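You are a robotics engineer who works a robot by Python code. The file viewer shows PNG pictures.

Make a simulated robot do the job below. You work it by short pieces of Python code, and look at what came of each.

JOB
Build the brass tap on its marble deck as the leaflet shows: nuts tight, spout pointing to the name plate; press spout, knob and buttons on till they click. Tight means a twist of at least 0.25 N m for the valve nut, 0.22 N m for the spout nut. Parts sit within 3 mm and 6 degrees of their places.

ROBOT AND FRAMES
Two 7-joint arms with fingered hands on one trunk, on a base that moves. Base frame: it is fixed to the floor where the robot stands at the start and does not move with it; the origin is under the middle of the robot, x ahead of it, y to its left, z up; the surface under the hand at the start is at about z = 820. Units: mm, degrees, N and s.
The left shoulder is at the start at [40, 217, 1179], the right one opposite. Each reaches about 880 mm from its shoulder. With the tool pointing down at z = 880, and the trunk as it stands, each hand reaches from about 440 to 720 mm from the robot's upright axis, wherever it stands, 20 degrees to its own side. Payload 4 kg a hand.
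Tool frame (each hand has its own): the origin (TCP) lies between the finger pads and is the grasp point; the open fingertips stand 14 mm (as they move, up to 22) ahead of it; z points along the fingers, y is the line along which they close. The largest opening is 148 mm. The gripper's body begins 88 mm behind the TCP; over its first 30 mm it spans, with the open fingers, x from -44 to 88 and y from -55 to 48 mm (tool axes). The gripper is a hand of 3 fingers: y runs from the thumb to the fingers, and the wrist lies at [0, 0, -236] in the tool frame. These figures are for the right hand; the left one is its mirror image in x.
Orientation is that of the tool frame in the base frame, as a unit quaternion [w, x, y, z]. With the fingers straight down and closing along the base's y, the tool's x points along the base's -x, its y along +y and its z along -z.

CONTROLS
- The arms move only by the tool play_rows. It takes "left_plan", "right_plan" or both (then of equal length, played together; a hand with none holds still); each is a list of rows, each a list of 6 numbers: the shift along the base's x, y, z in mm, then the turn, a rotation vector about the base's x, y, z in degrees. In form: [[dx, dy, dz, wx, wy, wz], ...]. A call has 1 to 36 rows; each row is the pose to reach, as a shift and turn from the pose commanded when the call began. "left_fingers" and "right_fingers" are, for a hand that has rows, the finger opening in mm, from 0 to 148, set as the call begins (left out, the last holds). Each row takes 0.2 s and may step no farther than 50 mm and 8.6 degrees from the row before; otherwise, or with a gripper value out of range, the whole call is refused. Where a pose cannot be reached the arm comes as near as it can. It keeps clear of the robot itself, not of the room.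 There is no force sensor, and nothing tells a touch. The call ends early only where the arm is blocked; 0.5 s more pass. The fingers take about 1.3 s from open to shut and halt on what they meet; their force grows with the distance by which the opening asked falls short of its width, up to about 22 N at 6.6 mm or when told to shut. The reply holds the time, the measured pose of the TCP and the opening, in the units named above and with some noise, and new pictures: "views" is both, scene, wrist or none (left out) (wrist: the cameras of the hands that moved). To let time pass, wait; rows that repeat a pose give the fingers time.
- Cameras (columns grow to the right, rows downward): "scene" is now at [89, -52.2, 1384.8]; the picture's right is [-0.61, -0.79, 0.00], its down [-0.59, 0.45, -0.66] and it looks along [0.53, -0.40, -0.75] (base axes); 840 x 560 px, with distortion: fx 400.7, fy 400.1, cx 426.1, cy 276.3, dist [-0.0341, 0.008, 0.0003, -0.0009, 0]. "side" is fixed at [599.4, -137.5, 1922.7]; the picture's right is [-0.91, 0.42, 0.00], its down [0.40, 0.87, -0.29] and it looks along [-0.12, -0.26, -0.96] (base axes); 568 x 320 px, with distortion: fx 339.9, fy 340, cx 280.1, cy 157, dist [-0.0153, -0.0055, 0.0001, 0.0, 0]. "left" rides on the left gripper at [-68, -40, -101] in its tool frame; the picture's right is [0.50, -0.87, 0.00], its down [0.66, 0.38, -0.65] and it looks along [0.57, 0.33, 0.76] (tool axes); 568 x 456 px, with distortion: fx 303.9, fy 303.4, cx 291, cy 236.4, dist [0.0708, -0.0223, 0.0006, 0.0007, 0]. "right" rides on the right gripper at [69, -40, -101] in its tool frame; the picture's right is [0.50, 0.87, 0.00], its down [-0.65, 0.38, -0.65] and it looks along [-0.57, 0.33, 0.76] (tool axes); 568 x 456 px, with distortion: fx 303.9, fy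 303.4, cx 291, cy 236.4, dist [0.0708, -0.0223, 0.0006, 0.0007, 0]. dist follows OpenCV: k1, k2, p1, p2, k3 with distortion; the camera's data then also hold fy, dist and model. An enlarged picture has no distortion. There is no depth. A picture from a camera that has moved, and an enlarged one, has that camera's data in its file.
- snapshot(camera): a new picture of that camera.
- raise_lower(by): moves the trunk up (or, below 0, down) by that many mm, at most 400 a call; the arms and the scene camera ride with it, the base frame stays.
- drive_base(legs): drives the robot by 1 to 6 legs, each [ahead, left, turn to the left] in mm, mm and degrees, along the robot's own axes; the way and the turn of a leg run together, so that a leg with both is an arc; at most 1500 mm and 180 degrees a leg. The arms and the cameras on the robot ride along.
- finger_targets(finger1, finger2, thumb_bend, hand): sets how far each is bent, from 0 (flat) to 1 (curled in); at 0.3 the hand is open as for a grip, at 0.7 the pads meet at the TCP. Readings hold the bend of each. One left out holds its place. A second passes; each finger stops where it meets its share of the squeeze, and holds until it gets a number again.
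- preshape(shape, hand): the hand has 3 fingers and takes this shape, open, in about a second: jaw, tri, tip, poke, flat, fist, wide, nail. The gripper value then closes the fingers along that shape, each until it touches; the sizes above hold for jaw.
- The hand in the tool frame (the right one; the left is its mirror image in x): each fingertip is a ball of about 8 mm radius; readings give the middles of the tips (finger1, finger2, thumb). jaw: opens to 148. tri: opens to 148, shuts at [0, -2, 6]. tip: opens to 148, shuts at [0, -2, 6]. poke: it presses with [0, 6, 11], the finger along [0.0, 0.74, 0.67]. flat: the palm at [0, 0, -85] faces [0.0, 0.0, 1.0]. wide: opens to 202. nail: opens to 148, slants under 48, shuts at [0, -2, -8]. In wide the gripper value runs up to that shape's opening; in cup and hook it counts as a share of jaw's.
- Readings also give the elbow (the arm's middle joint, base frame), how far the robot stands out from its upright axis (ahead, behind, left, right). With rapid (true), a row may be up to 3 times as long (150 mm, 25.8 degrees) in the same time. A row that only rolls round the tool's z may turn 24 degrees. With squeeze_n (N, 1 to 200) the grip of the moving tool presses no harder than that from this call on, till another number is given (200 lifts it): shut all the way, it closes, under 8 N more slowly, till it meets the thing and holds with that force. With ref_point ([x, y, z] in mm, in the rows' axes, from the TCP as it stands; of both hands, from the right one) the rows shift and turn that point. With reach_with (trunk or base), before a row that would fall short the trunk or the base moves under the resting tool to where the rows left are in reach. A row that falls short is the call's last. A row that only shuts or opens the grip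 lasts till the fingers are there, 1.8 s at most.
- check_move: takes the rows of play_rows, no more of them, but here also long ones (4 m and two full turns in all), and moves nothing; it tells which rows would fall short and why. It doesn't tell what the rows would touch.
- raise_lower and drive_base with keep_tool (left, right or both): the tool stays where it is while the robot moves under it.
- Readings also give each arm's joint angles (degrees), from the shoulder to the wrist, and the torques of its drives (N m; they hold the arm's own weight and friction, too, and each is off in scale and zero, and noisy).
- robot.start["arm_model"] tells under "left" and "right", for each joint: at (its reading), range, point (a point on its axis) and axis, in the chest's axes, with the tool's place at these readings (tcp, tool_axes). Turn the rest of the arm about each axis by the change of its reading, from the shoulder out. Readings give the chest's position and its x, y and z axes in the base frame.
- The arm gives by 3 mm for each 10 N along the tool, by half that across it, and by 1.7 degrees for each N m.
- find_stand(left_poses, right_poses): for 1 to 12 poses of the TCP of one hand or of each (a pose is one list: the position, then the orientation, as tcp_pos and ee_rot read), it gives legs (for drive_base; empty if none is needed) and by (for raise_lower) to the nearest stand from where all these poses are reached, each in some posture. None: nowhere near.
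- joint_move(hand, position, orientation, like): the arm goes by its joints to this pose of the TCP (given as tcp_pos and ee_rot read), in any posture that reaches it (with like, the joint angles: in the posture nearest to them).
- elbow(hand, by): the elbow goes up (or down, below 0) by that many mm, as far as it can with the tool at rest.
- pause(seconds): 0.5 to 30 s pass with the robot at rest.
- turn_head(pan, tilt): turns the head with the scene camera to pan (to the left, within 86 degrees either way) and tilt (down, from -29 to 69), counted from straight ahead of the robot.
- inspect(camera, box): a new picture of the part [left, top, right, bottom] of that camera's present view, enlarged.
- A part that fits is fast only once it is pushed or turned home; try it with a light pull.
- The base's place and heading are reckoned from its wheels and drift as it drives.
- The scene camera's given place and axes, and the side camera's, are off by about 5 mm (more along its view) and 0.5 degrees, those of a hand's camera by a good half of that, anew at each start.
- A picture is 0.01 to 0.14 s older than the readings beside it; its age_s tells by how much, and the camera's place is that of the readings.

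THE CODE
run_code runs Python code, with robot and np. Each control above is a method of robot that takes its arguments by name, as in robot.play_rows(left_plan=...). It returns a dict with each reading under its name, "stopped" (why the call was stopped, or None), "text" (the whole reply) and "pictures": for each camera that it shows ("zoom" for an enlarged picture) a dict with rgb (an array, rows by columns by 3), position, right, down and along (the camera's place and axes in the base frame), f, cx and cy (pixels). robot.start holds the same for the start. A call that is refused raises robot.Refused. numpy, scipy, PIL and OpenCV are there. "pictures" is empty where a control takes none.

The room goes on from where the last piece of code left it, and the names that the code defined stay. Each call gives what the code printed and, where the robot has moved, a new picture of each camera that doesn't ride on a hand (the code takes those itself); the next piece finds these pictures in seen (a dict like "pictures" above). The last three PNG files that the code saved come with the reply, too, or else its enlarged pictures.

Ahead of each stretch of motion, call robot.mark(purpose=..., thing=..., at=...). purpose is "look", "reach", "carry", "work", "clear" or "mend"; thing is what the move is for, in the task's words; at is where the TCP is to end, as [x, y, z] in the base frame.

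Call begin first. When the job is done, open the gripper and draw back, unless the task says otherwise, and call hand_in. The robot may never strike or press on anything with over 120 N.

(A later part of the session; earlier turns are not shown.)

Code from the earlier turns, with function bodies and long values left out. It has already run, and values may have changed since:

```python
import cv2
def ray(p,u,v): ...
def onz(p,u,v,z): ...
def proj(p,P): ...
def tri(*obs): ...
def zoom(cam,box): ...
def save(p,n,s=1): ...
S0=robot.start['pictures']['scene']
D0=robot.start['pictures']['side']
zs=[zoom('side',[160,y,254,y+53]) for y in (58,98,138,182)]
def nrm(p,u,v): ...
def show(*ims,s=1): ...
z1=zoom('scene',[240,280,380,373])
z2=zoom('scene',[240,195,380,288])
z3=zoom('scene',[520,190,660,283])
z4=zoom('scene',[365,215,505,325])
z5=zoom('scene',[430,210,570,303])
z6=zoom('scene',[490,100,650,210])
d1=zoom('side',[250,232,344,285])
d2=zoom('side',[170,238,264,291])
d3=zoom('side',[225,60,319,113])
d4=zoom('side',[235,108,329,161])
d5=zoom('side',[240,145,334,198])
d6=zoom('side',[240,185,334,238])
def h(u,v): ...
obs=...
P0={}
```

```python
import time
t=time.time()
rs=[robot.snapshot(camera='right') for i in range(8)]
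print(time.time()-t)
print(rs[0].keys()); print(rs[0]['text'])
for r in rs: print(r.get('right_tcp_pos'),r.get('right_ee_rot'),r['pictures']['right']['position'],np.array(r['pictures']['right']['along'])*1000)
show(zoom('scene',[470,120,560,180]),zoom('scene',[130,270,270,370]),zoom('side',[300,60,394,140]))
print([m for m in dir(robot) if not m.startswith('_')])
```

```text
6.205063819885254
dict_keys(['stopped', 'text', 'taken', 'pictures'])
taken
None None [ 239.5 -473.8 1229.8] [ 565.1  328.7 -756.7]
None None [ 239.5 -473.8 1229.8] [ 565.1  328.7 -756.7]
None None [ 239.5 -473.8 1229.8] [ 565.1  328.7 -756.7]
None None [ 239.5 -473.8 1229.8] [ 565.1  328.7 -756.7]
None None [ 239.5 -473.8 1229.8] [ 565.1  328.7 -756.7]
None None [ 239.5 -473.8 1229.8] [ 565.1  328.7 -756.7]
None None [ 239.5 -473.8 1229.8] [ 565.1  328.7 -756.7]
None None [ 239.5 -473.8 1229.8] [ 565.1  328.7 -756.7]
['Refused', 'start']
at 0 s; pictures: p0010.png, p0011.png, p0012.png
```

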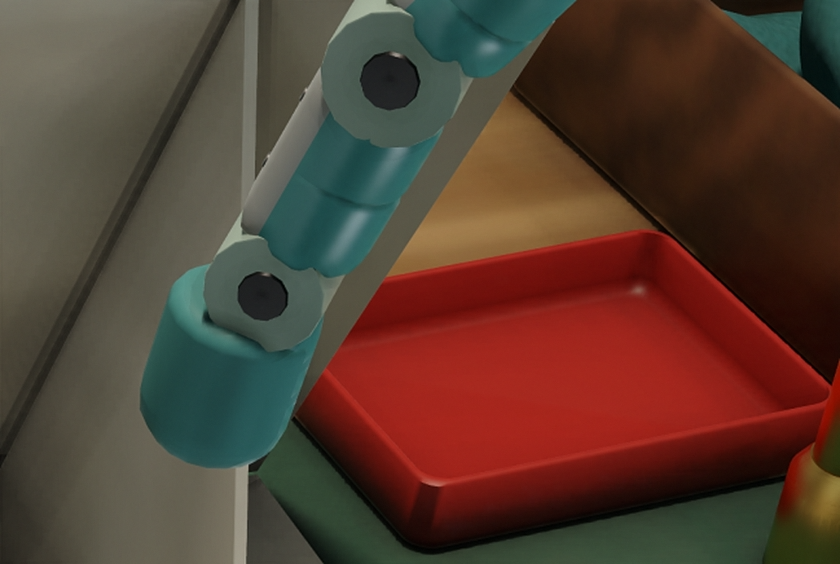

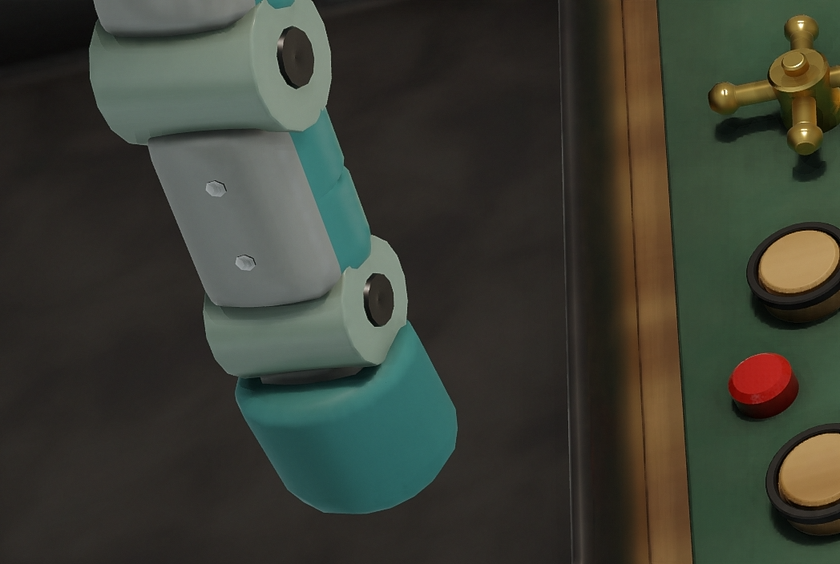

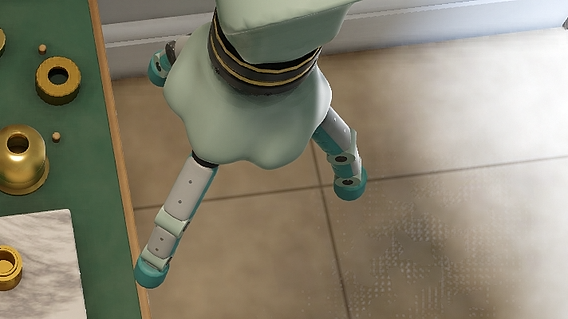

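```python
from scipy.spatial.transform import Rotation as Rot
def q2R(q): return Rot.from_quat([q[1],q[2],q[3],q[0]]).as_matrix()
def R2q(R):
    x,y,z,w=Rot.from_matrix(R).as_quat(); return [float(w),float(x),float(y),float(z)]
ST=robot.start
def tips(st,hand):
    R=q2R(st[hand+'_ee_rot']);return np.array(st[hand+'_tcp_pos'])+np.array(st[hand+'_fingertips'])@R.T
def drawtips(p,st,hand):
    im=p['rgb'].copy()
    for T in tips(st,hand):
        u,v=proj(p,T);dep=(T-p['position'])@p['along']
        cv2.circle(im,(int(u),int(v)),int(8*p['f']/dep),(255,0,0),1);cv2.circle(im,(int(u),int(v)),2,(255,0,0),-1)
    return im
a=drawtips(zoom('right',[0,40,200,200]),ST,'right');b=drawtips(zoom('right',[230,280,360,384]),ST,'right')
c=drawtips(zoom('scene',[250,170,350,250]),ST,'left');d=drawtips(zoom('scene',[460,120,620,240]),ST,'right')
show(np.hstack([a,b[:a.shape[0]]]) if b.shape[0]>=a.shape[0] else np.hstack([a[:b.shape[0]],b]),c,d)
```

```text
at 0 s; pictures: p0013.png, p0014.png, p0015.png
```

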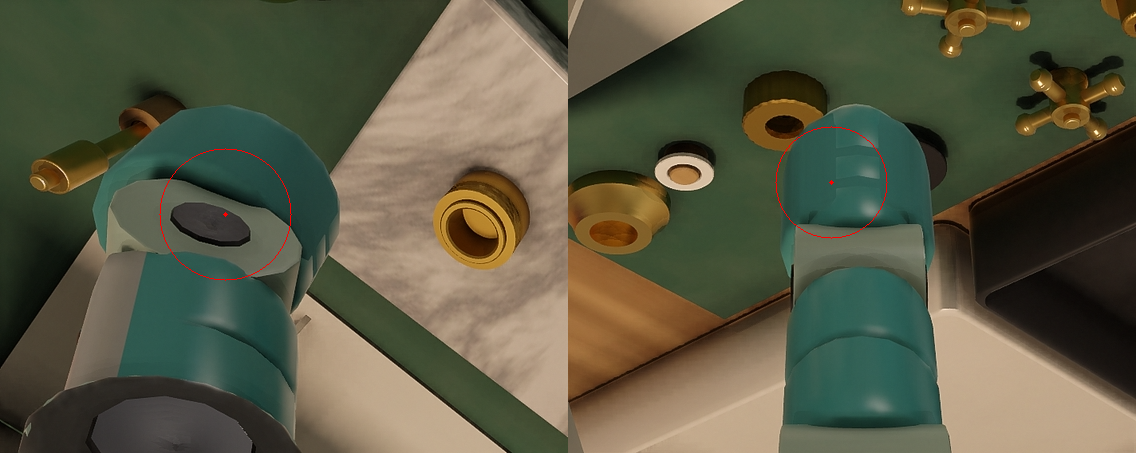

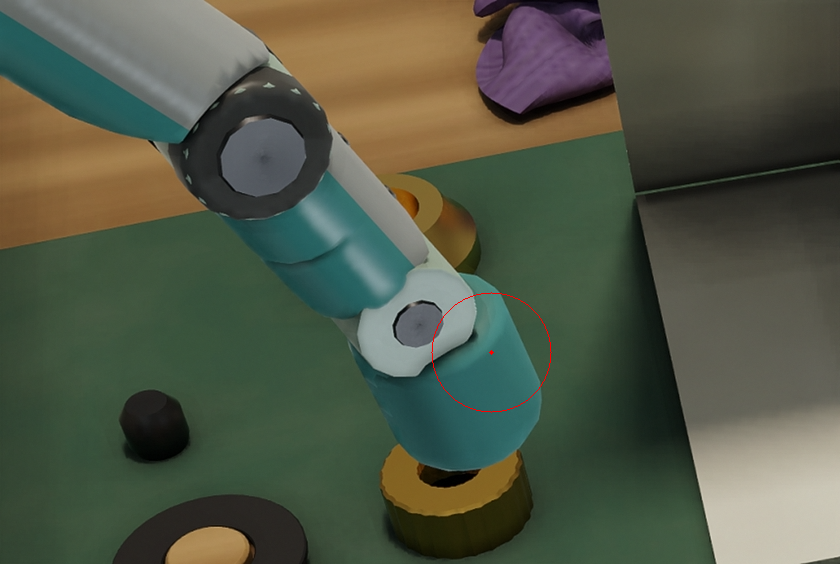

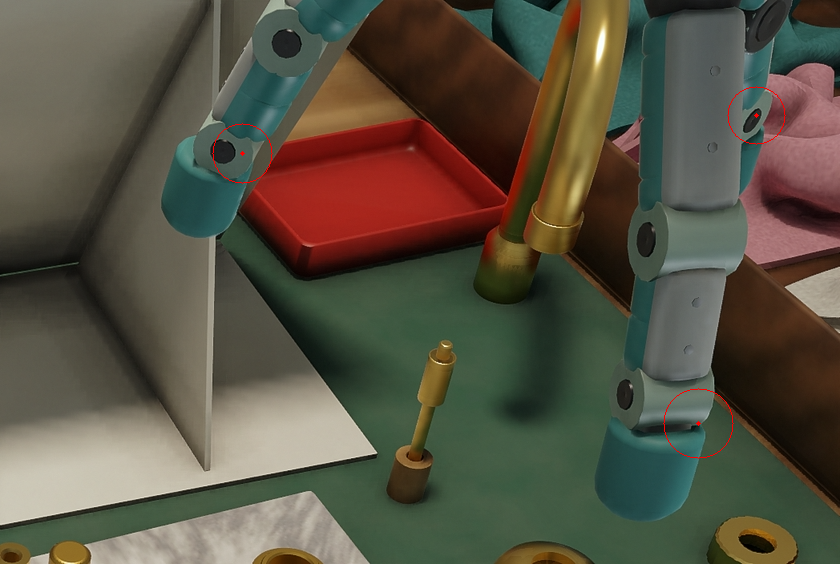

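```python
from scipy.optimize import least_squares
AM=ST['arm_model']
def rv(v): return Rot.from_rotvec(v).as_matrix()
def Rz(a): return rv([0,0,np.radians(a)])
def fk(hand,q):
    m=AM[hand];R=np.eye(3);t=np.zeros(3);pts=[];axs=[]
    for i in range(7):
        a=np.array(m['axis'][i]);a=a/np.linalg.norm(a);p=np.array(m['point'][i])
        pts.append(R@p+t);axs.append(R@a)
        th=np.radians(q[i]-m['at'][i]);K=np.array([[0,-a[2],a[1]],[a[2],0,-a[0]],[-a[1],a[0],0]])
        Ri=np.eye(3)+np.sin(th)*K+(1-np.cos(th))*K@K
        t=R@(p-Ri@p)+t;R=R@Ri
    return R@np.array(m['tcp'])+t, R@np.array(m['tool_axes']).T, np.array(pts),np.array(axs)
def ik(hand,p,R,q0,w=0.02):
    rg=np.array(AM[hand]['range']);q0=np.clip(q0,rg[:,0]+4,rg[:,1]-4)
    def f(q):
        a,b,_,_=fk(hand,q);return np.r_[a-p,Rot.from_matrix(b@R.T).as_rotvec()*300,w*(q-q0)]
    s=least_squares(f,q0,bounds=(rg[:,0]+3,rg[:,1]-3),max_nfev=60)
    return s.x,np.linalg.norm(s.fun[:6])
RD=np.diag([-1.,1,-1])
def down(yaw): return Rz(yaw)@RD
for hand in ('left','right'):
    p,R,pts,_=fk(hand,AM[hand]['at']);print(pts, np.linalg.norm(pts[3]-pts[1]),np.linalg.norm(pts[5]-pts[3]))
TH=-17.8
def uv(P): return Rz(-TH)@np.array(P)
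P0['blue']=np.array([812,-487,828.]);P0['white']=np.array([791,-253,828.]);P0['flange']=np.array([846,-267,835.]);P0['spout']=np.array([539,-801,820.])
for k in P0: print(k,uv(P0[k]))
def pose(P,yaw,z=None):
    return [float(P[0]),float(P[1]),float(P[2] if z is None else z)]+R2q(down(yaw))
for nm,Ls,Rs in [('near',['ringA','ringB','cartB','bellL','handA','seatL','seatR','nutL'],['nutR','snut','bellR','seatR','rod']),('blue',['blue'],[]),('flange',['flange','knob','post'],[])]:
    kw={}
    if Ls: kw['left_poses']=[pose(P0[k],TH,840) for k in Ls]
    if Rs: kw['right_poses']=[pose(P0[k],TH,840) for k in Rs]
    try: print(nm,robot.find_stand(**kw)['text'])
    except Exception as e: print(e)
```

```text
[[ 36.1 148.9   0.6]
 [ 36.1 219.1   0.5]
 [131.4 229.8  53.5]
 [355.2 224.9 180.6]
 [377.7 136.  200.6]
 [370.1 -52.4 211.6]
 [370.4 -52.7 156.6]] 366.46208535126794 279.42494519995887
[[  36.1 -143.9    1.3]
 [  36.1 -214.     1.4]
 [  30.4 -313.2   47.7]
 [  45.8 -542.4  163.8]
 [ 135.4 -521.6  182.4]
 [ 299.7 -428.7  189.9]
 [ 300.  -428.8  134.9]] 366.4893040731202 279.41744755830837
ringA [575.3   95.09 824.37]
ringB [496.45  94.81 826.22]
red [537.69 110.17 821.32]
cartA [576.15  34.19 866.08]
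cartB [497.27  33.68 867.63]
bellL [513.56 -44.11 857.47]
handA [648.46  87.26 837.62]
handB [643.08   0.03 835.98]
gasket [749.62  75.69 821.87]
knob [819.81  86.56 823.83]
nutL [759.33   4.06 823.7 ]
rod [ 654.69 -491.75  884.83]
bellR [ 545.43 -489.19  845.87]
snut [ 560.   -619.24  808.21]
nutR [ 498.58 -568.73  815.09]
peg1 [ 507.36 -513.43  804.5 ]
peg2 [ 508.24 -606.74  802.23]
seatL [ 569.83 -167.33  862.45]
post [ 570.98 -270.97  899.51]
guide [ 623.88 -270.73  852.41]
seatR [ 572.25 -375.38  857.34]
deckFL [ 503.98 -113.9   836.34]
deckBL [ 639.93 -113.03  832.26]
deckBR [ 643.9  -429.57  825.5 ]
deckFR [ 506.72 -429.56  827.57]
standL [702.29 -62.35 810.67]
standR [ 682.8  -492.17  799.59]
blue [ 922.   -215.46  828.  ]
white [830.48   0.92 828.  ]
flange [887.12   4.4  835.  ]
spout [ 758.06 -597.89  820.  ]
near legs: [[150.0, -225.0, 0.0], [0.0, 0.0, -15.0]]
by: 0.0
blue legs: [[150.0, -225.0, 0.0], [0.0, 0.0, -90.0]]
by: -100.0
flange legs: [[225.0, -225.0, 0.0], [0.0, 0.0, -30.0]]
by: -200.0
at 0 s; pictures: scene, side
```

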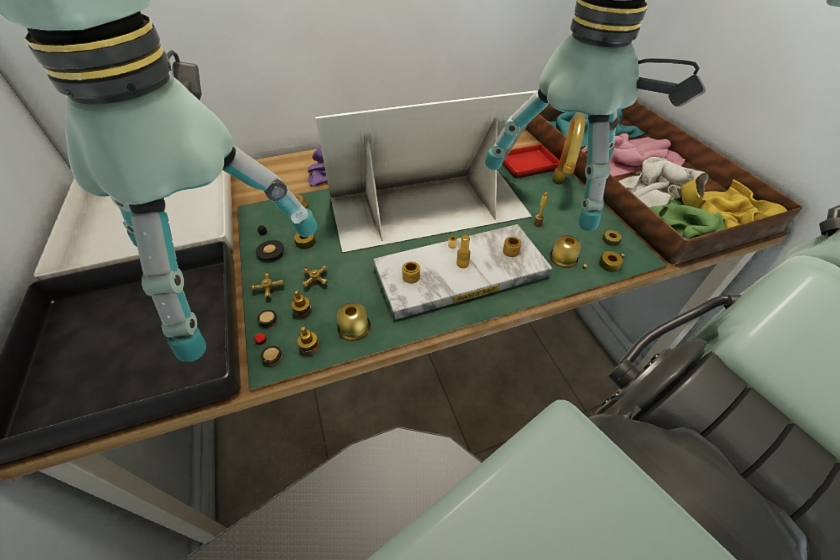

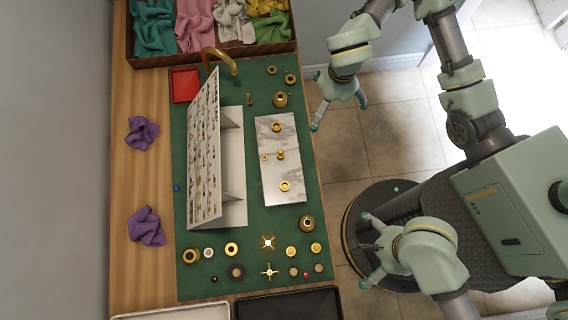

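```python
def chest_of(u0,v0,hd,dz):
    o=Rz(TH)@np.array([u0,v0,0.]);R=Rz(TH+hd);return o+R@np.array([4.6,-1.4,1178.2+dz]),R
QL=np.array([40,50,-30,95,-60,90,0.]);QR=np.array([40,50,30,95,-60,90,0.])
def tryik(hand,P,R,ch,seeds):
    o,Rc=ch;best=None
    for s in seeds:
        q,e=ik(hand,Rc.T@(P-o),Rc.T@R,np.array(s,float))
        if best is None or e<best[1]-0.3: best=(q,e)
        if e<0.5: break
    return best
for (u0,v0,hd,dz) in [(200,-200,0,0),(220,-220,-15,0)]:
    ch=chest_of(u0,v0,hd,dz);print(u0,v0,hd,dz)
    for hand,ks in (('left',['ringB','bellL','seatL','seatR','post','knob','flange','blue']),('right',['nutR','snut','bellR','seatR','seatL','post','rod','spout'])):
        for k in ks:
            P=P0[k].copy();P[2]=830 if k not in('seatL','seatR','post') else 880
            q,e=tryik(hand,P,down(TH),ch,[AM[hand]['at'],QL if hand=='left' else QR])
            _,_,pts,_=fk(hand,q)
            print(hand,k,q.round(0),round(e,1),'elbow uv',uv(ch[1]@pts[3]+ch[0]).round(0),'d',round(np.linalg.norm(pts[5]-pts[1])))
```

```text
200 -200 0 0
left ringB [  87.   67. -116.  140. -138.   87.  -39.] 0.0 elbow uv [ 407.  343. 1157.] d 290
left bellL [  82.   39. -109.  137. -140.   95.  -17.] 0.0 elbow uv [ 538.  227. 1130.] d 302
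left seatL [  89.   19. -102.  120. -126.   96.  -17.] 0.0 elbow uv [ 596.  106. 1167.] d 383
left seatR [  89.  -14. -101.   85. -118.   94.  -19.] 0.0 elbow uv [ 587. -102. 1169.] d 518
left post [  89.    2. -101.  105. -123.   96.  -15.] 0.0 elbow uv [ 607.    1. 1167.] d 443
left knob [  85.   31. -106.   58. -109.   87.  -89.] 0.0 elbow uv [ 568.  179. 1144.] d 594
left flange [  80.    4.  -96.   11. -114.   94. -111.] 8.2 elbow uv [ 602.   11. 1115.] d 646
left blue [  80.  -14.  -96.   11. -115.   87.  -90.] 65.9 elbow uv [ 583.  -99. 1118.] d 646
right nutR [ -58.  110.   23.  133. -127.   66.  134.] 0.0 elbow uv [ 369. -756. 1228.] d 321
right snut [ -57.  113.   22.  117. -112.   61.  118.] 0.0 elbow uv [ 383. -748. 1240.] d 396
right bellR [ -63.  136.   23.  130. -120.   49.  159.] 0.0 elbow uv [ 493. -662. 1278.] d 334
right seatR [  57.   40.  -61.  129. -161.  141.  115.] 0.0 elbow uv [ 497. -631. 1031.] d 340
right seatL [  66.    8.  -76.  112. -161.  138.  136.] 0.0 elbow uv [ 579. -436. 1040.] d 417
right post [  63.   24.  -71.  123. -161.  140.  128.] 0.0 elbow uv [ 554. -537. 1034.] d 366
right rod [  47.   48.  -50.  107. -161.  129.   90.] 0.0 elbow uv [ 446. -671. 1016.] d 436
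right spout [  57.   44.  -48.   71. -159.  120.   66.] 0.0 elbow uv [ 485. -652. 1044.] d 560
220 -220 -15 0
left ringB [  79.   96. -114.  141. -136.   81.  -49.] 33.7 elbow uv [ 401.  336. 1168.] d 284
left bellL [  92.   55. -128.  141. -136.   79.   -8.] 44.5 elbow uv [ 610.  197. 1169.] d 284
left seatL [  86.   38. -101.  138. -133.  100.   -5.] 0.0 elbow uv [ 663.   93. 1154.] d 300
left seatR [  87.    4.  -99.  105. -125.   98.   -3.] 0.0 elbow uv [ 669. -117. 1158.] d 443
left post [  86.   20.  -99.  124. -130.  100.   -1.] 0.0 elbow uv [ 681.  -17. 1152.] d 363
left knob [  88.   60. -109.   82. -112.   82.  -77.] 0.0 elbow uv [ 593.  219. 1162.] d 528
left flange [  85.   43. -106.   62. -109.   86.  -81.] 0.0 elbow uv [ 650.  127. 1148.] d 583
left blue [  81.    2. -101.   12. -109.   94.  -93.] 0.8 elbow uv [ 661. -127. 1115.] d 646
right nutR [ -63.  144.   22.  129. -117.   43.  150.] 0.0 elbow uv [ 420. -712. 1293.] d 342
right snut [  44.   50.  -48.  112. -161.  130.   76.] 0.0 elbow uv [ 316. -746. 1015.] d 416
right bellR [  53.   40.  -65.  124. -161.  130.  102.] 0.0 elbow uv [ 383. -710. 1012.] d 364
right seatR [  64.   22.  -71.  120. -161.  140.  113.] 0.0 elbow uv [ 483. -627. 1035.] d 380
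right seatL [  67.  -10.  -80.  101. -161.  135.  130.] 0.0 elbow uv [ 545. -437. 1047.] d 460
right post [  66.    6.  -77.  114. -161.  138.  124.] 0.0 elbow uv [ 528. -536. 1039.] d 409
right rod [  59.   30.  -64.   99. -161.  128.   90.] 0.0 elbow uv [ 442. -667. 1020.] d 468
right spout [  66.   24.  -59.   60. -158.  117.   65.] 0.0 elbow uv [ 482. -641. 1054.] d 588
at 0 s; pictures: none, as the robot has not moved
```

```python
L0=ST['pictures']['left'];R0=ST['pictures']['right']
a=zoom('side',[330,130,568,320]);show(a,s=2)
print('wall right',uv(onz(D0,305,68,0)),uv(onz(D0,400,58,0)))
print('legs',uv(onz(S0,640,350,0)),uv(onz(S0,215,540,0)))
for pt in [(400,428),(447,435),(482,461),(340,447),(300,475)]:
    print(pt,[onz(S0,*pt,z).round(0) for z in (850,900,950)])
for pt in [(234,352),(246,315),(330,290),(415,264),(465,260),(495,272)]:
    print('L',pt,[onz(L0,*pt,z).round(0) for z in (850,900,950)])
print('base',[onz(D0,*pt,150).round(0) for pt in [(342,235),(385,180),(390,290)]])
```

```text
wall right [  305.44 -1103.12     0.  ] [ -320.12 -1100.35    -0.  ]
legs [  598.6  -1113.07     0.  ] [487.48 499.83   0.  ]
(400, 428) [array([ 271., -148.,  850.]), array([ 254., -139.,  900.]), array([ 237., -130.,  950.])]
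(447, 435) [array([ 226., -192.,  850.]), array([ 213., -179.,  900.]), array([ 200., -166.,  950.])]
(482, 461) [array([ 173., -207.,  850.]), array([ 165., -192.,  900.]), array([ 157., -178.,  950.])]
(340, 447) [array([298., -72., 850.]), array([279., -70., 900.]), array([259., -68., 950.])]
(300, 475) [array([298., -15., 850.]), array([279., -18., 900.]), array([259., -22., 950.])]
L (234, 352) [array([-122.,  399.,  850.]), array([-51., 337., 900.]), array([ 20., 276., 950.])]
L (246, 315) [array([ -6., 280., 850.]), array([ 50., 233., 900.]), array([107., 186., 950.])]
L (330, 290) [array([-21.,  80., 850.]), array([ 37.,  58., 900.]), array([ 96.,  36., 950.])]
L (415, 264) [array([-30., -91., 850.]), array([ 29., -92., 900.]), array([ 89., -92., 950.])]
L (465, 260) [array([ -64., -172.,  850.]), array([   0., -163.,  900.]), array([  64., -153.,  950.])]
L (495, 272) [array([-124., -214.,  850.]), array([ -53., -199.,  900.]), array([  18., -184.,  950.])]
base [array([ 261., -117.,  150.]), array([ -83., -274.,  150.]), array([171., 216., 150.])]
at 0 s; pictures: p0016.png
```

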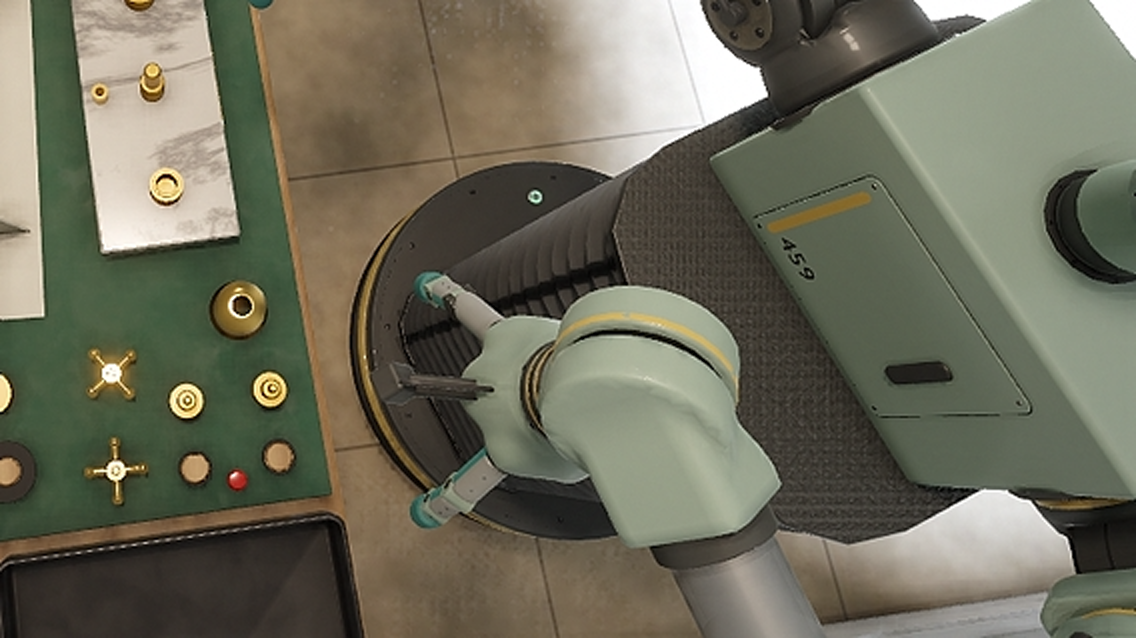

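```python
print(tri((S0,400,428),(L0,415,264),(a,306,116)))
print(tri((S0,447,435),(L0,465,260),(a,313,91)))
print(tri((L0,246,315),(a,390,264)))
print(tri((L0,234,352),(a,424,272)))
print([onz(a,*pt,200).round(0) for pt in [(200,160),(208,190),(225,135)]])
print(uv(onz(S0,0,478,820)),uv(onz(S0,400,363,820)),uv(onz(S0,790,237,820)),uv(onz(D0,326,240,820)),uv(onz(D0,300,70,820)))
```

```text
(array([ 205.22, -108.85, 1047.05]), [4.086988876984193, 15.285987949528057, 11.474142033722769])
(array([ 175.1 , -143.  , 1039.61]), [2.2091246275307777, 6.66215475802634, 7.49144106178253])
(array([ 197.45,  119.55, 1025.83]), [6.305657715837604, 6.305657715837591])
(array([ 177.24,  142.12, 1059.7 ]), [2.2720678733105553, 2.2720678733105384])
[array([ 189., -124.,  200.]), array([210., -37., 200.]), array([  84., -158.,  200.])]
[425.66 462.52 820.  ] [414.35 -90.87 820.  ] [ 419.05 -959.6   820.  ] [461.05   8.93 820.  ] [ 456.01 -604.34  820.  ]
at 0 s; pictures: none, as the robot has not moved
```

```python
CUR=dict(ST)
LOG=[]
def upd(r):
    for k,v in r.items():
        if k!='pictures': CUR[k]=v
    if 'left_tcp_pos' in r: LOG.append({k:v for k,v in r.items() if k not in('pictures','text')})
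    if r.get('stopped'): print('STOPPED:',r['stopped'])
    return r
def leg_to(x,y,hd):
    x0,y0,h0=CUR['robot x, y, heading'];d=(Rz(-h0)@np.array([x-x0,y-y0,0]))[:2];th=np.radians(hd-h0)
    V=np.eye(2) if abs(th)<1e-4 else np.array([[np.sin(th),np.cos(th)-1],[1-np.cos(th),np.sin(th)]])/th
    a=np.linalg.solve(V,d);return [float(a[0]),float(a[1]),float(hd-h0)]
o=Rz(TH)@np.array([140,-240,0.]);print(o,leg_to(o[0],o[1],TH))
robot.mark(purpose='reach',thing='first O-ring',at=[502,-61,830])
r=upd(robot.drive_base(legs=[leg_to(o[0],o[1],TH)]))
r=upd(robot.turn_head(pan=8,tilt=52));print(r['text'])
```

```text
[  59.93 -271.31    0.  ] [101.95612966378933, -259.1111234076299, -17.900000000000002]
time: 4.1
left_tcp_pos: [398.3, -450.0, 1150.3]
left_ee_rot: [-0.001, 0.159, 0.987, 0.001]
left_width: 147.7
left_shape: jaw
left_bend: [0.3, 0.3, 0.3]
left_fingertips: [[-70.4, 40.5, 6.2], [71.4, 40.6, 6.6], [0.3, -81.2, 5.5]]
left_joint angles: [118.9, 5.4, -86.1, 96.0, -98.3, 113.9, -35.1]
left_joint torques: [16.26, 2.52, 6.14, -2.08, -0.05, -0.29, 0.07]
left_elbow: [470.8, -180.3, 1356.4]
right_tcp_pos: [214.3, -784.2, 1127.9]
right_ee_rot: [0.0, 0.16, 0.987, 0.002]
right_width: 147.9
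right_shape: jaw
right_bend: [0.3, 0.3, 0.3]
right_fingertips: [[71.2, 41.2, 5.7], [-71.6, 41.6, 6.3], [-0.5, -81.7, 6.1]]
right_joint angles: [7.0, 115.0, 9.5, 118.2, -97.0, 112.5, 82.6]
right_joint torques: [7.44, 15.33, 4.97, -2.78, -0.01, -0.01, 0.0]
right_elbow: [-67.2, -808.4, 1341.4]
trunk travel left (down, up): [-350.0, 156.0]
robot x, y, heading: [60.3, -273.5, -18.2]
stands out: [474.0, 276.0, 283.0, 627.0]
chest position: [61.4, -279.0, 1178.9]
chest axes: [[0.9492, -0.3146, -0.0033], [0.3146, 0.9492, 0.0021], [0.0025, -0.0031, 1.0]]
head pan, tilt: [8.1, 51.9]
at 4 s; pictures: scene, side
```

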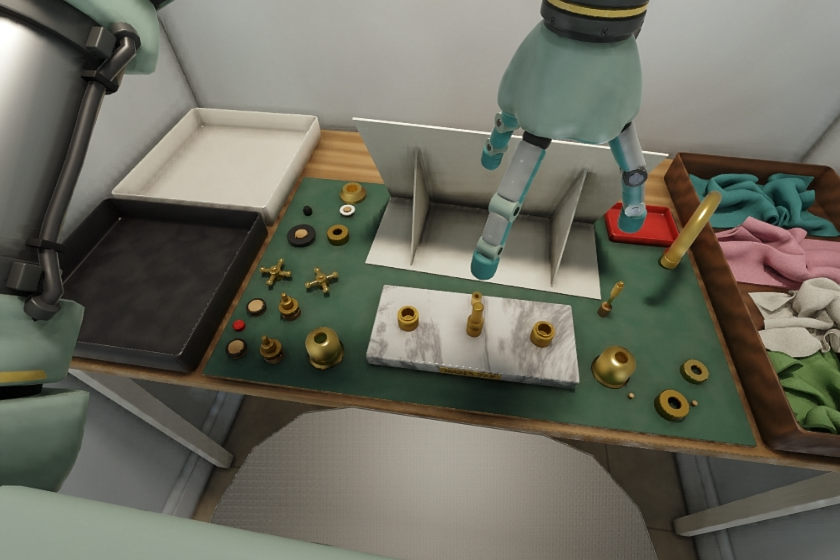

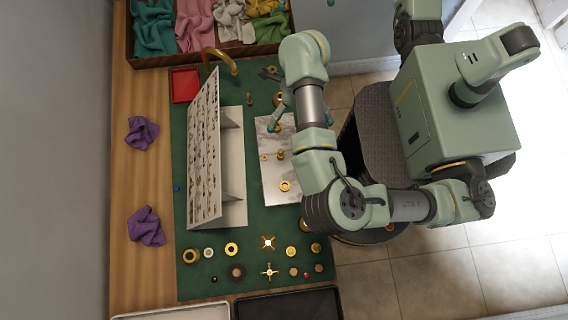

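```python
S1=seen['scene'];print({a:b for a,b in S1.items() if a!='rgb'})
L1=robot.snapshot(camera='left')['pictures']['left'];R1=robot.snapshot(camera='right')['pictures']['right']
s1=zoom('scene',[215,280,355,373]);s2=zoom('scene',[365,280,505,373]);s3=zoom('scene',[460,290,600,383])
show(np.hstack([L1['rgb'],R1['rgb']]),s1,np.vstack([s2['rgb'],s3['rgb']]))
```

```text
{'position': array([ 156.8, -299.4, 1379.7]), 'right': array([-0.18, -0.98, -0.  ]), 'down': array([-0.78,  0.14, -0.61]), 'along': array([ 0.6 , -0.11, -0.79]), 'f': 400.7, 'cx': 426.1, 'cy': 276.3, 'fy': 400.1, 'dist': array([-0.03,  0.01,  0.  , -0.  ,  0.  ]), 'model': 'radial', 'age_s': 0.027}
at 4 s; pictures: p0017.png, p0018.png, p0019.png
```

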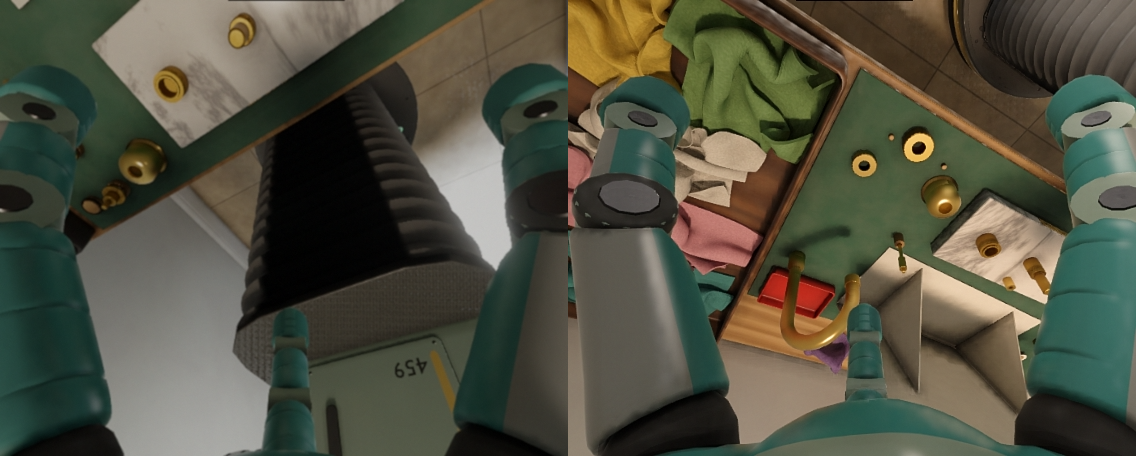

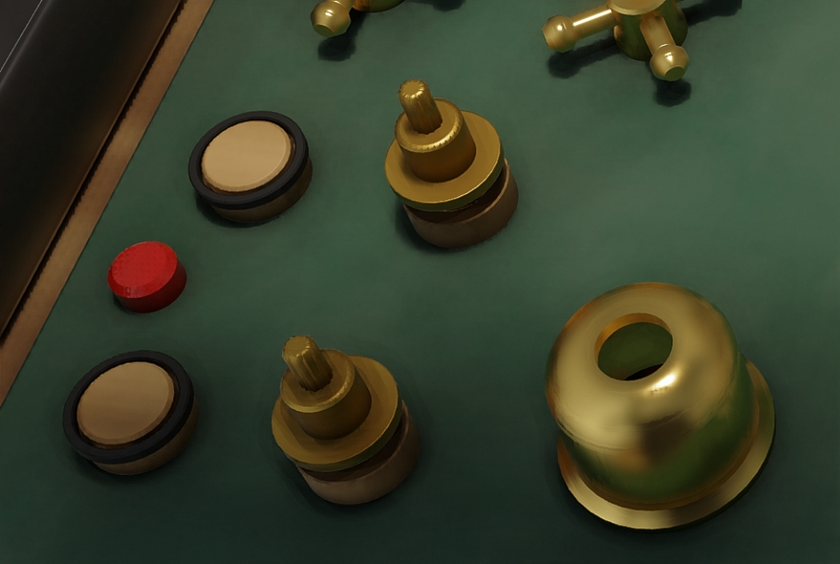

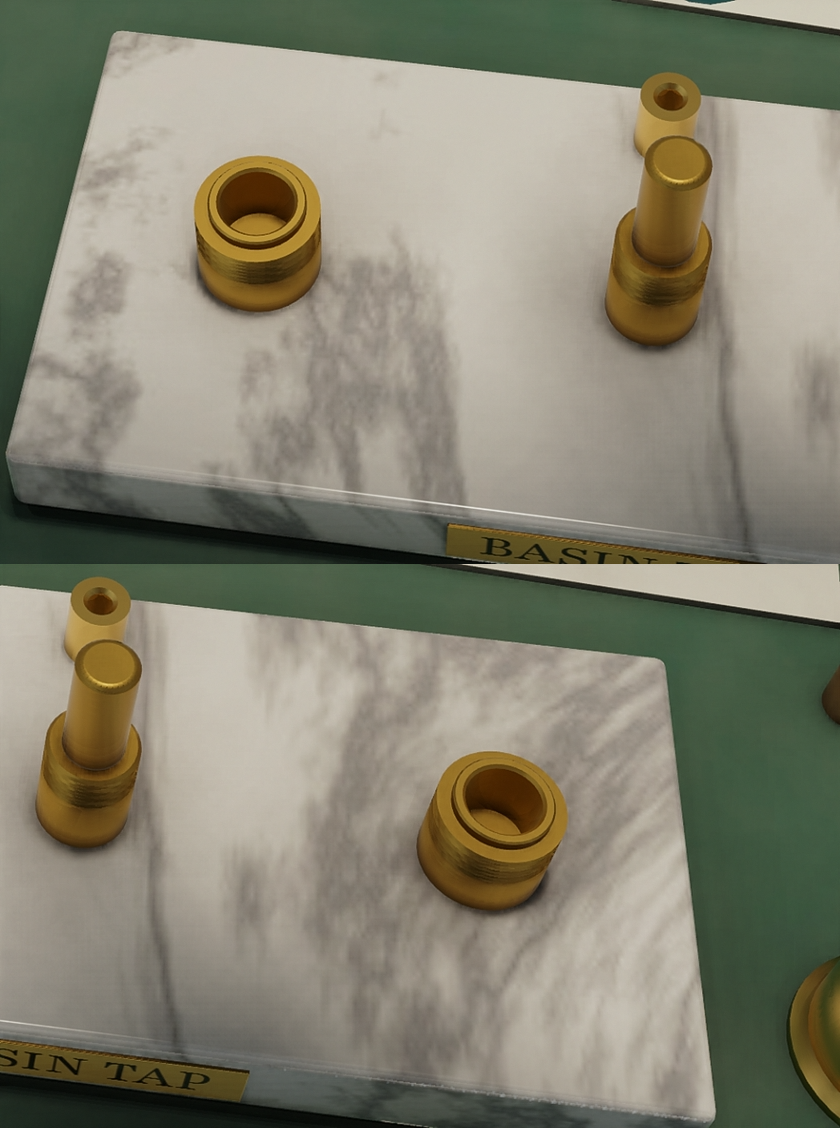

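```python
l1=zoom('left',[80,0,270,152]);l2=zoom('left',[70,130,190,226])
r1=zoom('right',[275,115,405,220]);r2=zoom('right',[350,200,490,312]);r3=zoom('right',[200,225,360,353])
s4=zoom('scene',[585,335,725,428]);s5=zoom('scene',[255,175,395,268]);s6=zoom('scene',[585,185,785,325])
show(np.hstack([l1['rgb'][:454],l2['rgb'][:454]]),np.hstack([r1['rgb'][:454],r2['rgb'][:454],r3['rgb'][:454]]),np.vstack([s4['rgb'],s5['rgb']]))
print([x['rgb'].shape for x in (l1,l2,r1,r2,r3,s4,s5,s6)])
```

```text
[(453, 568, 3), (453, 568, 3), (453, 568, 3), (453, 568, 3), (453, 568, 3), (564, 840, 3), (564, 840, 3), (564, 840, 3)]
at 4 s; pictures: p0020.png, p0021.png, p0022.png
```

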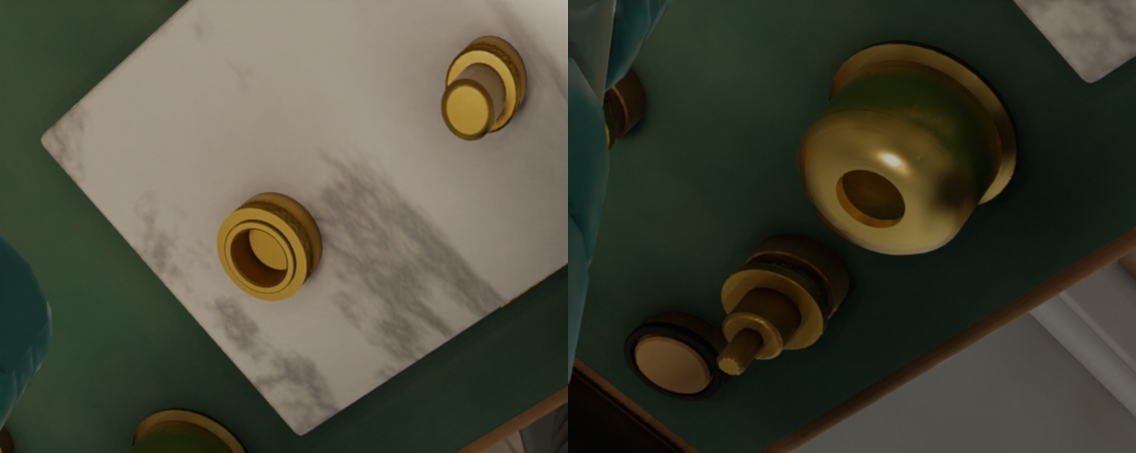

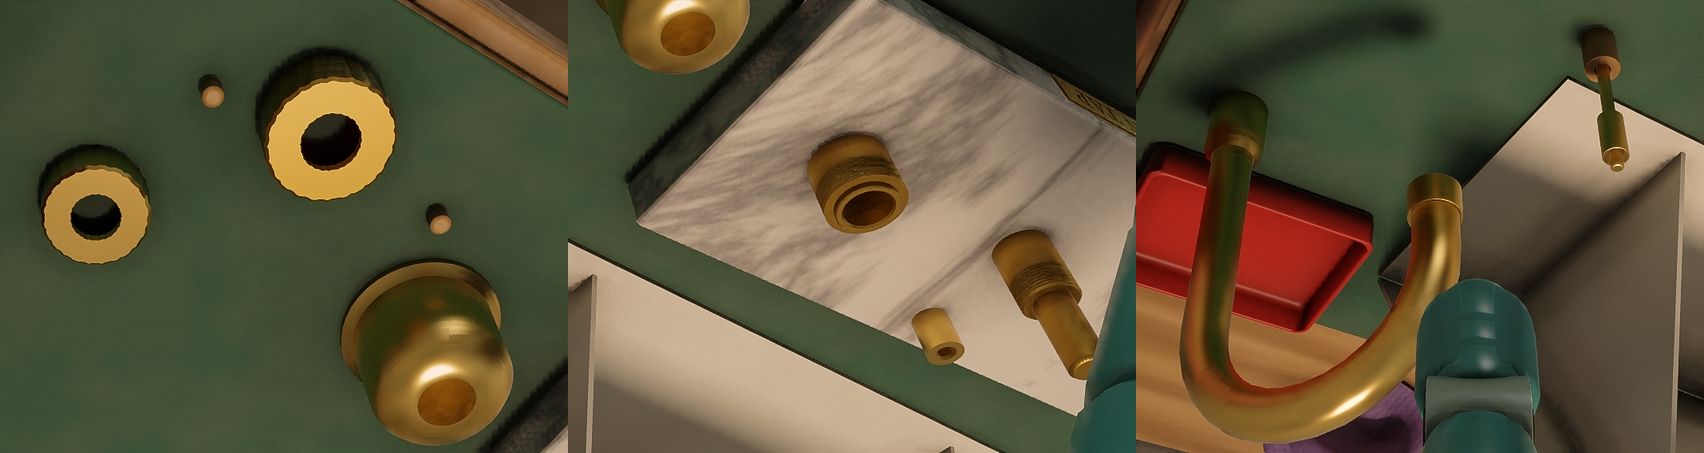

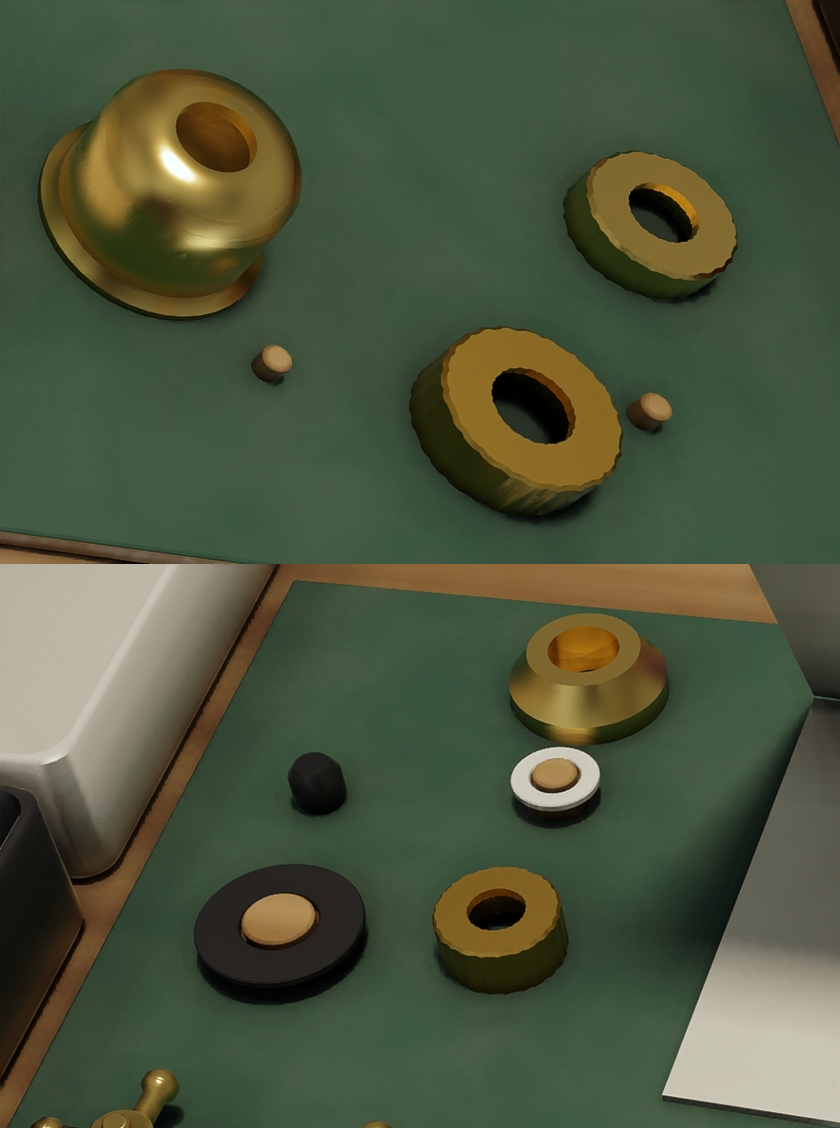

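```python
def camR(p):
    M=np.array([p['right'],p['down'],p['along']],float).T
    U,_,Vt=np.linalg.svd(M);return U@Vt
OB=[] # (name, cam, stand, poseid, pic-without-rgb, u, v, sigma_px)
def lite(p): return {k:v for k,v in p.items() if k!='rgb'}
def add(cam,stand,pid,p,sig=1.5,**pts):
    for k,(u,v) in pts.items(): OB.append((k,cam,stand,pid,lite(p),u,v,sig))
for k,o in obs.items():
    if k.startswith('deck') or k.startswith('stand') or k=='knob': sg=3
    else: sg=1.5
    add('scene',0,'s0',o[0][0],sg,**{k:o[0][1:]});add('side',0,'d0',o[1][0],sg*0.6,**{k:o[1][1:]})
add('side',0,'d0',d2,1,white=h(467,812-638),flange=h(241,854-638))
add('scene',1,'s1',s1,ringA=(246,156),ringB=(125,403),red=(143,269),cartA=(413,89),cartB=(299,348),bellL=(634,347))
add('scene',1,'s1',s2,seatL=(257,202),post=(678,162),guide=(670,96))
add('scene',1,'s1',s2,3,deckBL=(112,30),deckFL=(5,459))
add('scene',1,'s1',s3,seatR=(504,800-564));add('scene',1,'s1',s3,3,deckBR=(665,658-564),deckFR=(717,1120-564))
add('scene',1,'s1',s4,bellR=(216,137),peg1=(276,358),peg2=(655,407),nutR=(533,406),snut=(663,212))
add('scene',1,'s1',s5,gasket=(279,918-564),nutL=(496,909-564),white=(555,774-564),flange=(583,649-564))
add('scene',1,'s1',s5,3,knob=(314,766-564),standL=(664,1095-564))
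add('left',1,'l1',l1,1,seatL=(258,256),post=(466,110));add('left',1,'l1',l1,2,deckBL=(39,140),deckFL=(300,437))
add('left',1,'l1',l2,1.5,bellL=(871-568,199),cartB=(730-568,366),ringB=(672-568,365))
add('right',1,'r1',r1,1,snut=(96,215),nutR=(331,140),peg2=(212,96),peg1=(440,224),bellR=(447,402))
add('right',1,'r1',r2,1.2,seatR=(869-568,208),guide=(946-568,351));add('right',1,'r1',r2,3,deckBR=(636-568,222))
add('right',1,'r1',r3,1.2,rod=(1617-1136,167),standR=(1568-1136,78))
add('right',0,'r0',R0,0.8,seatR=(172,121),seatL=(291,224),post=(236,198),guide=(215,203),bellL=(365,245),red=(396,284),white=(258,319),ringB=(413,270),ringA=(377,288))
CAMS=['scene','side','left','right']
SAMEZ=[('seatL','seatR'),('ringA','ringB'),('cartA','cartB'),('bellL','bellR'),('nutL','nutR'),('handA','handB'),('peg1','peg2'),('deckFL','deckBL'),('deckFL','deckFR'),('deckFL','deckBR'),('standL','standR')]
CAL={c:np.zeros(6) for c in CAMS};PT={};DR={};PN={}
from scipy.sparse import lil_matrix
def bundle(ref=1,verbose=True):
    global PT
    names=sorted({o[0] for o in OB});pids=sorted({o[3] for o in OB});stands=sorted({o[2] for o in OB}-{ref})
    ni={n:i for i,n in enumerate(names)};pi={n:i for i,n in enumerate(pids)};si={n:i for i,n in enumerate(stands)}
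    n1=24;n2=n1+3*len(names);n3=n2+6*len(pids)
    x0=np.r_[np.concatenate([CAL[c] for c in CAMS]),np.concatenate([PT.get(n,P0.get(n)) for n in names]),np.concatenate([PN.get(p,np.zeros(6)) for p in pids]),np.concatenate([DR.get(s,np.zeros(3)) for s in stands])]
    Rr=np.array([camR(o[4]) for o in OB]);Pr=np.array([o[4]['position'] for o in OB],float)
    xy=[]
    for o in OB:
        d=ray(o[4],o[5],o[6])[1];M=np.array([o[4]['right'],o[4]['down'],o[4]['along']]).T;d=np.linalg.solve(M,d);xy.append(d[:2]/d[2])
    xy=np.array(xy);wt=np.array([o[4]['f']/o[7] for o in OB])
    ci=np.array([CAMS.index(o[1]) for o in OB]);ii=np.array([ni[o[0]] for o in OB]);pp=np.array([pi[o[3]] for o in OB]);ss=np.array([si.get(o[2],len(stands)) for o in OB])
    sc=np.array([[5,5,8,.5,.5,.5],[5,5,8,.5,.5,.5],[2.5,2.5,4,.3,.3,.3],[2.5,2.5,4,.3,.3,.3]])
    def f(x):
        C=x[:n1].reshape(4,6);X=x[n1:n2].reshape(-1,3);N=x[n2:n3].reshape(-1,6);D=np.r_[x[n3:].reshape(-1,3),np.zeros((1,3))]
        E=C[ci]+N[pp]
        Rt=Rr@Rot.from_rotvec(np.radians(E[:,3:])).as_matrix();Pt=Pr+np.einsum('nij,nj->ni',Rr,E[:,:3])
        Dz=Rot.from_rotvec(np.radians(D[ss][:,2:3])*np.array([0,0,1.])).as_matrix()
        Xs=np.einsum('nij,nj->ni',Dz,X[ii]);Xs[:,:2]+=D[ss][:,:2]
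        q=np.einsum('nji,nj->ni',Rt,Xs-Pt)
        res=((q[:,:2]/q[:,2:]-xy)*wt[:,None]).ravel()
        sz=[(X[ni[a],2]-X[ni[b],2])/0.15 for a,b in SAMEZ if a in ni and b in ni]
        return np.r_[res,(C/sc).ravel(),(N/np.array([.3,.3,.3,.1,.1,.1])).ravel(),(D[:-1]/np.array([6,6,.7])).ravel(),sz]
    s=least_squares(f,x0,loss='soft_l1',f_scale=2,x_scale='jac');x=s.x
    sd=np.sqrt(np.diag(np.linalg.pinv(s.jac.T@s.jac)))
    for i,c in enumerate(CAMS):
        CAL[c]=x[6*i:6*i+6]
        if verbose: print(c,CAL[c],sd[6*i:6*i+6])
    for n in names: PT[n]=x[n1+3*ni[n]:n1+3*ni[n]+3]
    for p in pids: PN[p]=x[n2+6*pi[p]:n2+6*pi[p]+6]
    for t in stands: DR[t]=x[n3+3*si[t]:n3+3*si[t]+3]
    res=s.fun[:2*len(OB)].reshape(-1,2)
    print('rms',np.sqrt((res**2).mean()),DR,[(o[0],o[3],r.round(1)) for o,r in zip(OB,res) if np.abs(r).max()>2.5])
    if verbose:
        for n in names: print(n,PT[n],sd[n1+3*ni[n]:n1+3*ni[n]+3],uv(PT[n])[:2])
bundle()
```

```text
scene [ 9.52 -1.97 -6.7   0.82  0.09 -0.6 ] [1.99 2.33 2.46 0.15 0.17 0.15]
side [ 4.37 -1.51  2.17  0.08  0.09 -0.15] [3.96 2.9  4.56 0.16 0.22 0.21]
left [ 0.92 -0.49  4.8  -0.04 -0.11  0.1 ] [1.83 2.06 2.57 0.23 0.2  0.23]
right [-2.79  1.23 -1.36 -0.04 -0.1  -0.11] [2.34 2.08 2.3  0.19 0.21 0.18]
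rms 0.5821735932919718 {0: array([-1.05,  3.88,  0.19])} [('guide', 'r0', array([ 0.4, -3.2])), ('bellL', 'r0', array([3.1, 3. ]))]
bellL [ 469.   -209.27  873.94] [2.3  2.27 3.22] [510.52 -55.88]
bellR [ 364.17 -630.56  873.96] [1.94 1.93 3.22] [ 539.5  -489.05]
cartA [ 551.65 -154.44  882.2 ] [2.63 2.56 3.23] [572.46  21.59]
cartB [ 477.28 -131.13  882.21] [2.41 2.55 3.23] [494.52  21.05]
deckBL [ 565.92 -311.12  854.48] [2.64 2.17 3.38] [ 633.93 -123.23]
deckBR [ 473.54 -605.09  854.49] [2.32 2.08 3.38] [ 635.85 -431.36]
deckFL [ 438.51 -271.29  854.49] [2.21 2.08 3.38] [ 500.45 -124.25]
deckFR [ 346.   -564.86  854.49] [1.93 1.88 3.38] [ 502.11 -432.05]
flange [ 835.64 -272.1   848.21] [3.87 2.78 3.6 ] [878.82  -3.62]
gasket [ 726.32 -167.92  840.97] [3.38 2.82 3.48] [742.88  62.15]
guide [ 503.22 -452.83  875.95] [2.31 1.87 3.37] [ 617.55 -277.32]
handA [ 635.49 -126.49  854.47] [3.   2.79 3.39] [643.74  73.83]
handB [ 603.73 -206.65  854.47] [2.81 2.48 3.39] [638.  -12.2]
knob [ 794.93 -178.66  843.78] [3.8  2.96 3.69] [811.5  72.9]
nutL [ 713.16 -237.45  845.58] [3.29 2.59 3.35] [751.61  -8.07]
nutR [ 296.65 -689.59  845.59] [1.89 2.07 3.35] [ 493.26 -565.9 ]
peg1 [ 321.61 -641.36  834.5 ] [1.9  1.95 3.4 ] [ 502.27 -512.34]
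peg2 [ 294.58 -727.03  834.48] [1.94 2.21 3.41] [ 502.73 -602.17]
post [ 453.51 -437.09  921.19] [2.05 1.77 3.13] [ 565.41 -277.53]
red [538.81 -71.7  836.1 ] [2.74 2.87 3.46] [534.94  96.44]
ringA [569.39 -97.14 839.82] [2.81 2.81 3.42] [571.83  81.57]
ringB [495.39 -73.64 839.81] [2.58 2.81 3.42] [494.18  81.32]
rod [ 465.24 -665.71  912.42] [2.23 2.13 3.14] [ 646.47 -491.62]
seatL [ 484.36 -340.9   882.53] [2.23 1.93 3.23] [ 565.39 -176.51]
seatR [ 423.1  -533.87  882.55] [2.03 1.81 3.23] [ 566.04 -378.97]
snut [ 338.79 -754.37  840.26] [2.05 2.33 3.43] [ 553.18 -614.69]
standL [ 640.1  -283.06  830.95] [3.   2.39 3.54] [695.99 -73.83]
standR [ 491.07 -674.15  830.95] [2.49 2.27 3.54] [ 673.64 -491.76]
white [ 781.23 -258.28  840.27] [3.6  2.69 3.57] [822.79  -7.09]
at 4 s; pictures: none, as the robot has not moved
```

```python
from scipy.spatial.transform import Slerp
CMD={}
def meas(hand): return np.array(CUR[hand+'_tcp_pos'],float),q2R(CUR[hand+'_ee_rot'])
def resync(hand): CMD[hand]=meas(hand)
resync('left');resync('right')
def yaw_of(R):
    M=R@RD.T;return np.degrees(np.arctan2(M[1,0],M[0,0]))
def tilt_of(R): return (R[:2,2]*180/np.pi)
def W(u,v,z): return Rz(TH)@np.array([u,v,z],float)
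def plan(hand,wps,R=None,v=38,w=8,blend=30,rspan=(0,1),nmin=2,vend=None):
    p0,R0_=CMD[hand];pts=[p0]+[np.array(x,float) for x in wps]
    dense=[p0]
    for i in range(1,len(pts)-1):
        a,b,c=pts[i-1],pts[i],pts[i+1];la=np.linalg.norm(b-a);lc=np.linalg.norm(c-b)
        r=min(blend,la*0.5,lc*0.5);A=b+(a-b)*r/max(la,1e-6);C=b+(c-b)*r/max(lc,1e-6)
        for t in np.linspace(0,1,12): dense.append((1-t)**2*A+2*t*(1-t)*b+t*t*C)
    dense.append(pts[-1]);dense=np.array(dense)
    s=np.r_[0,np.cumsum(np.linalg.norm(np.diff(dense,axis=0),axis=1)+1e-9)];Lp=s[-1]
    rvv=np.zeros(3) if R is None else Rot.from_matrix(R@R0_.T).as_rotvec()*180/np.pi
    for n in range(nmin,200):
        vel=np.minimum(1,np.minimum((np.arange(n)+1)/2.5,(n-np.arange(n))/3.5));t=np.cumsum(vel)/vel.sum()
        P=np.stack([np.interp(t*Lp,s,dense[:,k]) for k in range(3)],1)-p0
        tr=np.clip((t-rspan[0])/(rspan[1]-rspan[0]),0,1)
        rows=np.c_[P,tr[:,None]*rvv];d=np.diff(np.r_[np.zeros((1,6)),rows],axis=0)
        if np.linalg.norm(d[:,:3],axis=1).max()<=v and np.linalg.norm(d[:,3:],axis=1).max()<=w: break
    return rows
def status(hand):
    p,R=meas(hand);T=np.array(CUR[hand+'_fingertips'])
    print(f"t={CUR['time']} {hand} p={p} err={p-CMD[hand][0]} yaw'={yaw_of(R)-TH:.1f} tilt={tilt_of(R)} w={CUR[hand+'_width']} q={np.round(CUR[hand+'_joint angles'])} elbow_uv={uv(CUR[hand+'_elbow']).round()}\n   tips={T.tolist()} tq={CUR[hand+'_joint torques']}")
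def play(hand,rows,fingers=None,quiet=False,**kw):
    rows=np.array(rows,float);a={hand+'_plan':rows.round(3).tolist()}
    if fingers is not None: a[hand+'_fingers']=float(fingers)
    r=upd(robot.play_rows(**a,**kw))
    p0,R0_=CMD[hand];CMD[hand]=(p0+rows[-1,:3],rv(np.radians(rows[-1,3:]))@R0_)
    if r['stopped']: print(r['text']);resync(hand)
    if not quiet: status(hand)
    return r
def chk(hand,rows):
    r=robot.check_move(**{hand+'_plan':np.array(rows).round(3).tolist()});print(len(rows),r['text']);return r
def go(hand,wps,R=None,fingers=None,check=False,squeeze=None,**kw):
    rows=plan(hand,wps,R,**kw)
    if check: return chk(hand,rows)
    return play(hand,rows,fingers,**({} if squeeze is None else {'squeeze_n':squeeze}))
def D(y): return down(TH+y)
B=PT['ringB']
r=go('left',[[B[0]-5,B[1]-20,975],[B[0],B[1],885]],D(60),check=True,blend=60);print({k:v for k,v in r.items() if k!='text'})
r=go('left',[[B[0]-5,B[1]-20,975],[B[0],B[1],885]],D(-60),check=True,blend=60)
```

```text
16 every row is in reach
left fingertips at the last pose, as now bent (base frame): [[521.0, 6.0, 880.0], [415.0, -90.0, 880.0], [551.0, -133.0, 880.0]]
{'stopped': None, 'every row is in reach': '', 'left fingertips at the last pose, as now bent (base frame)': [[521.0, 6.0, 880.0], [415.0, -90.0, 880.0], [551.0, -133.0, 880.0]], 'pictures': {}}
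16 every row is in reach
left fingertips at the last pose, as now bent (base frame): [[551.0, -133.0, 880.0], [521.0, 6.0, 880.0], [415.0, -90.0, 880.0]]
at 4 s; pictures: scene, side
```

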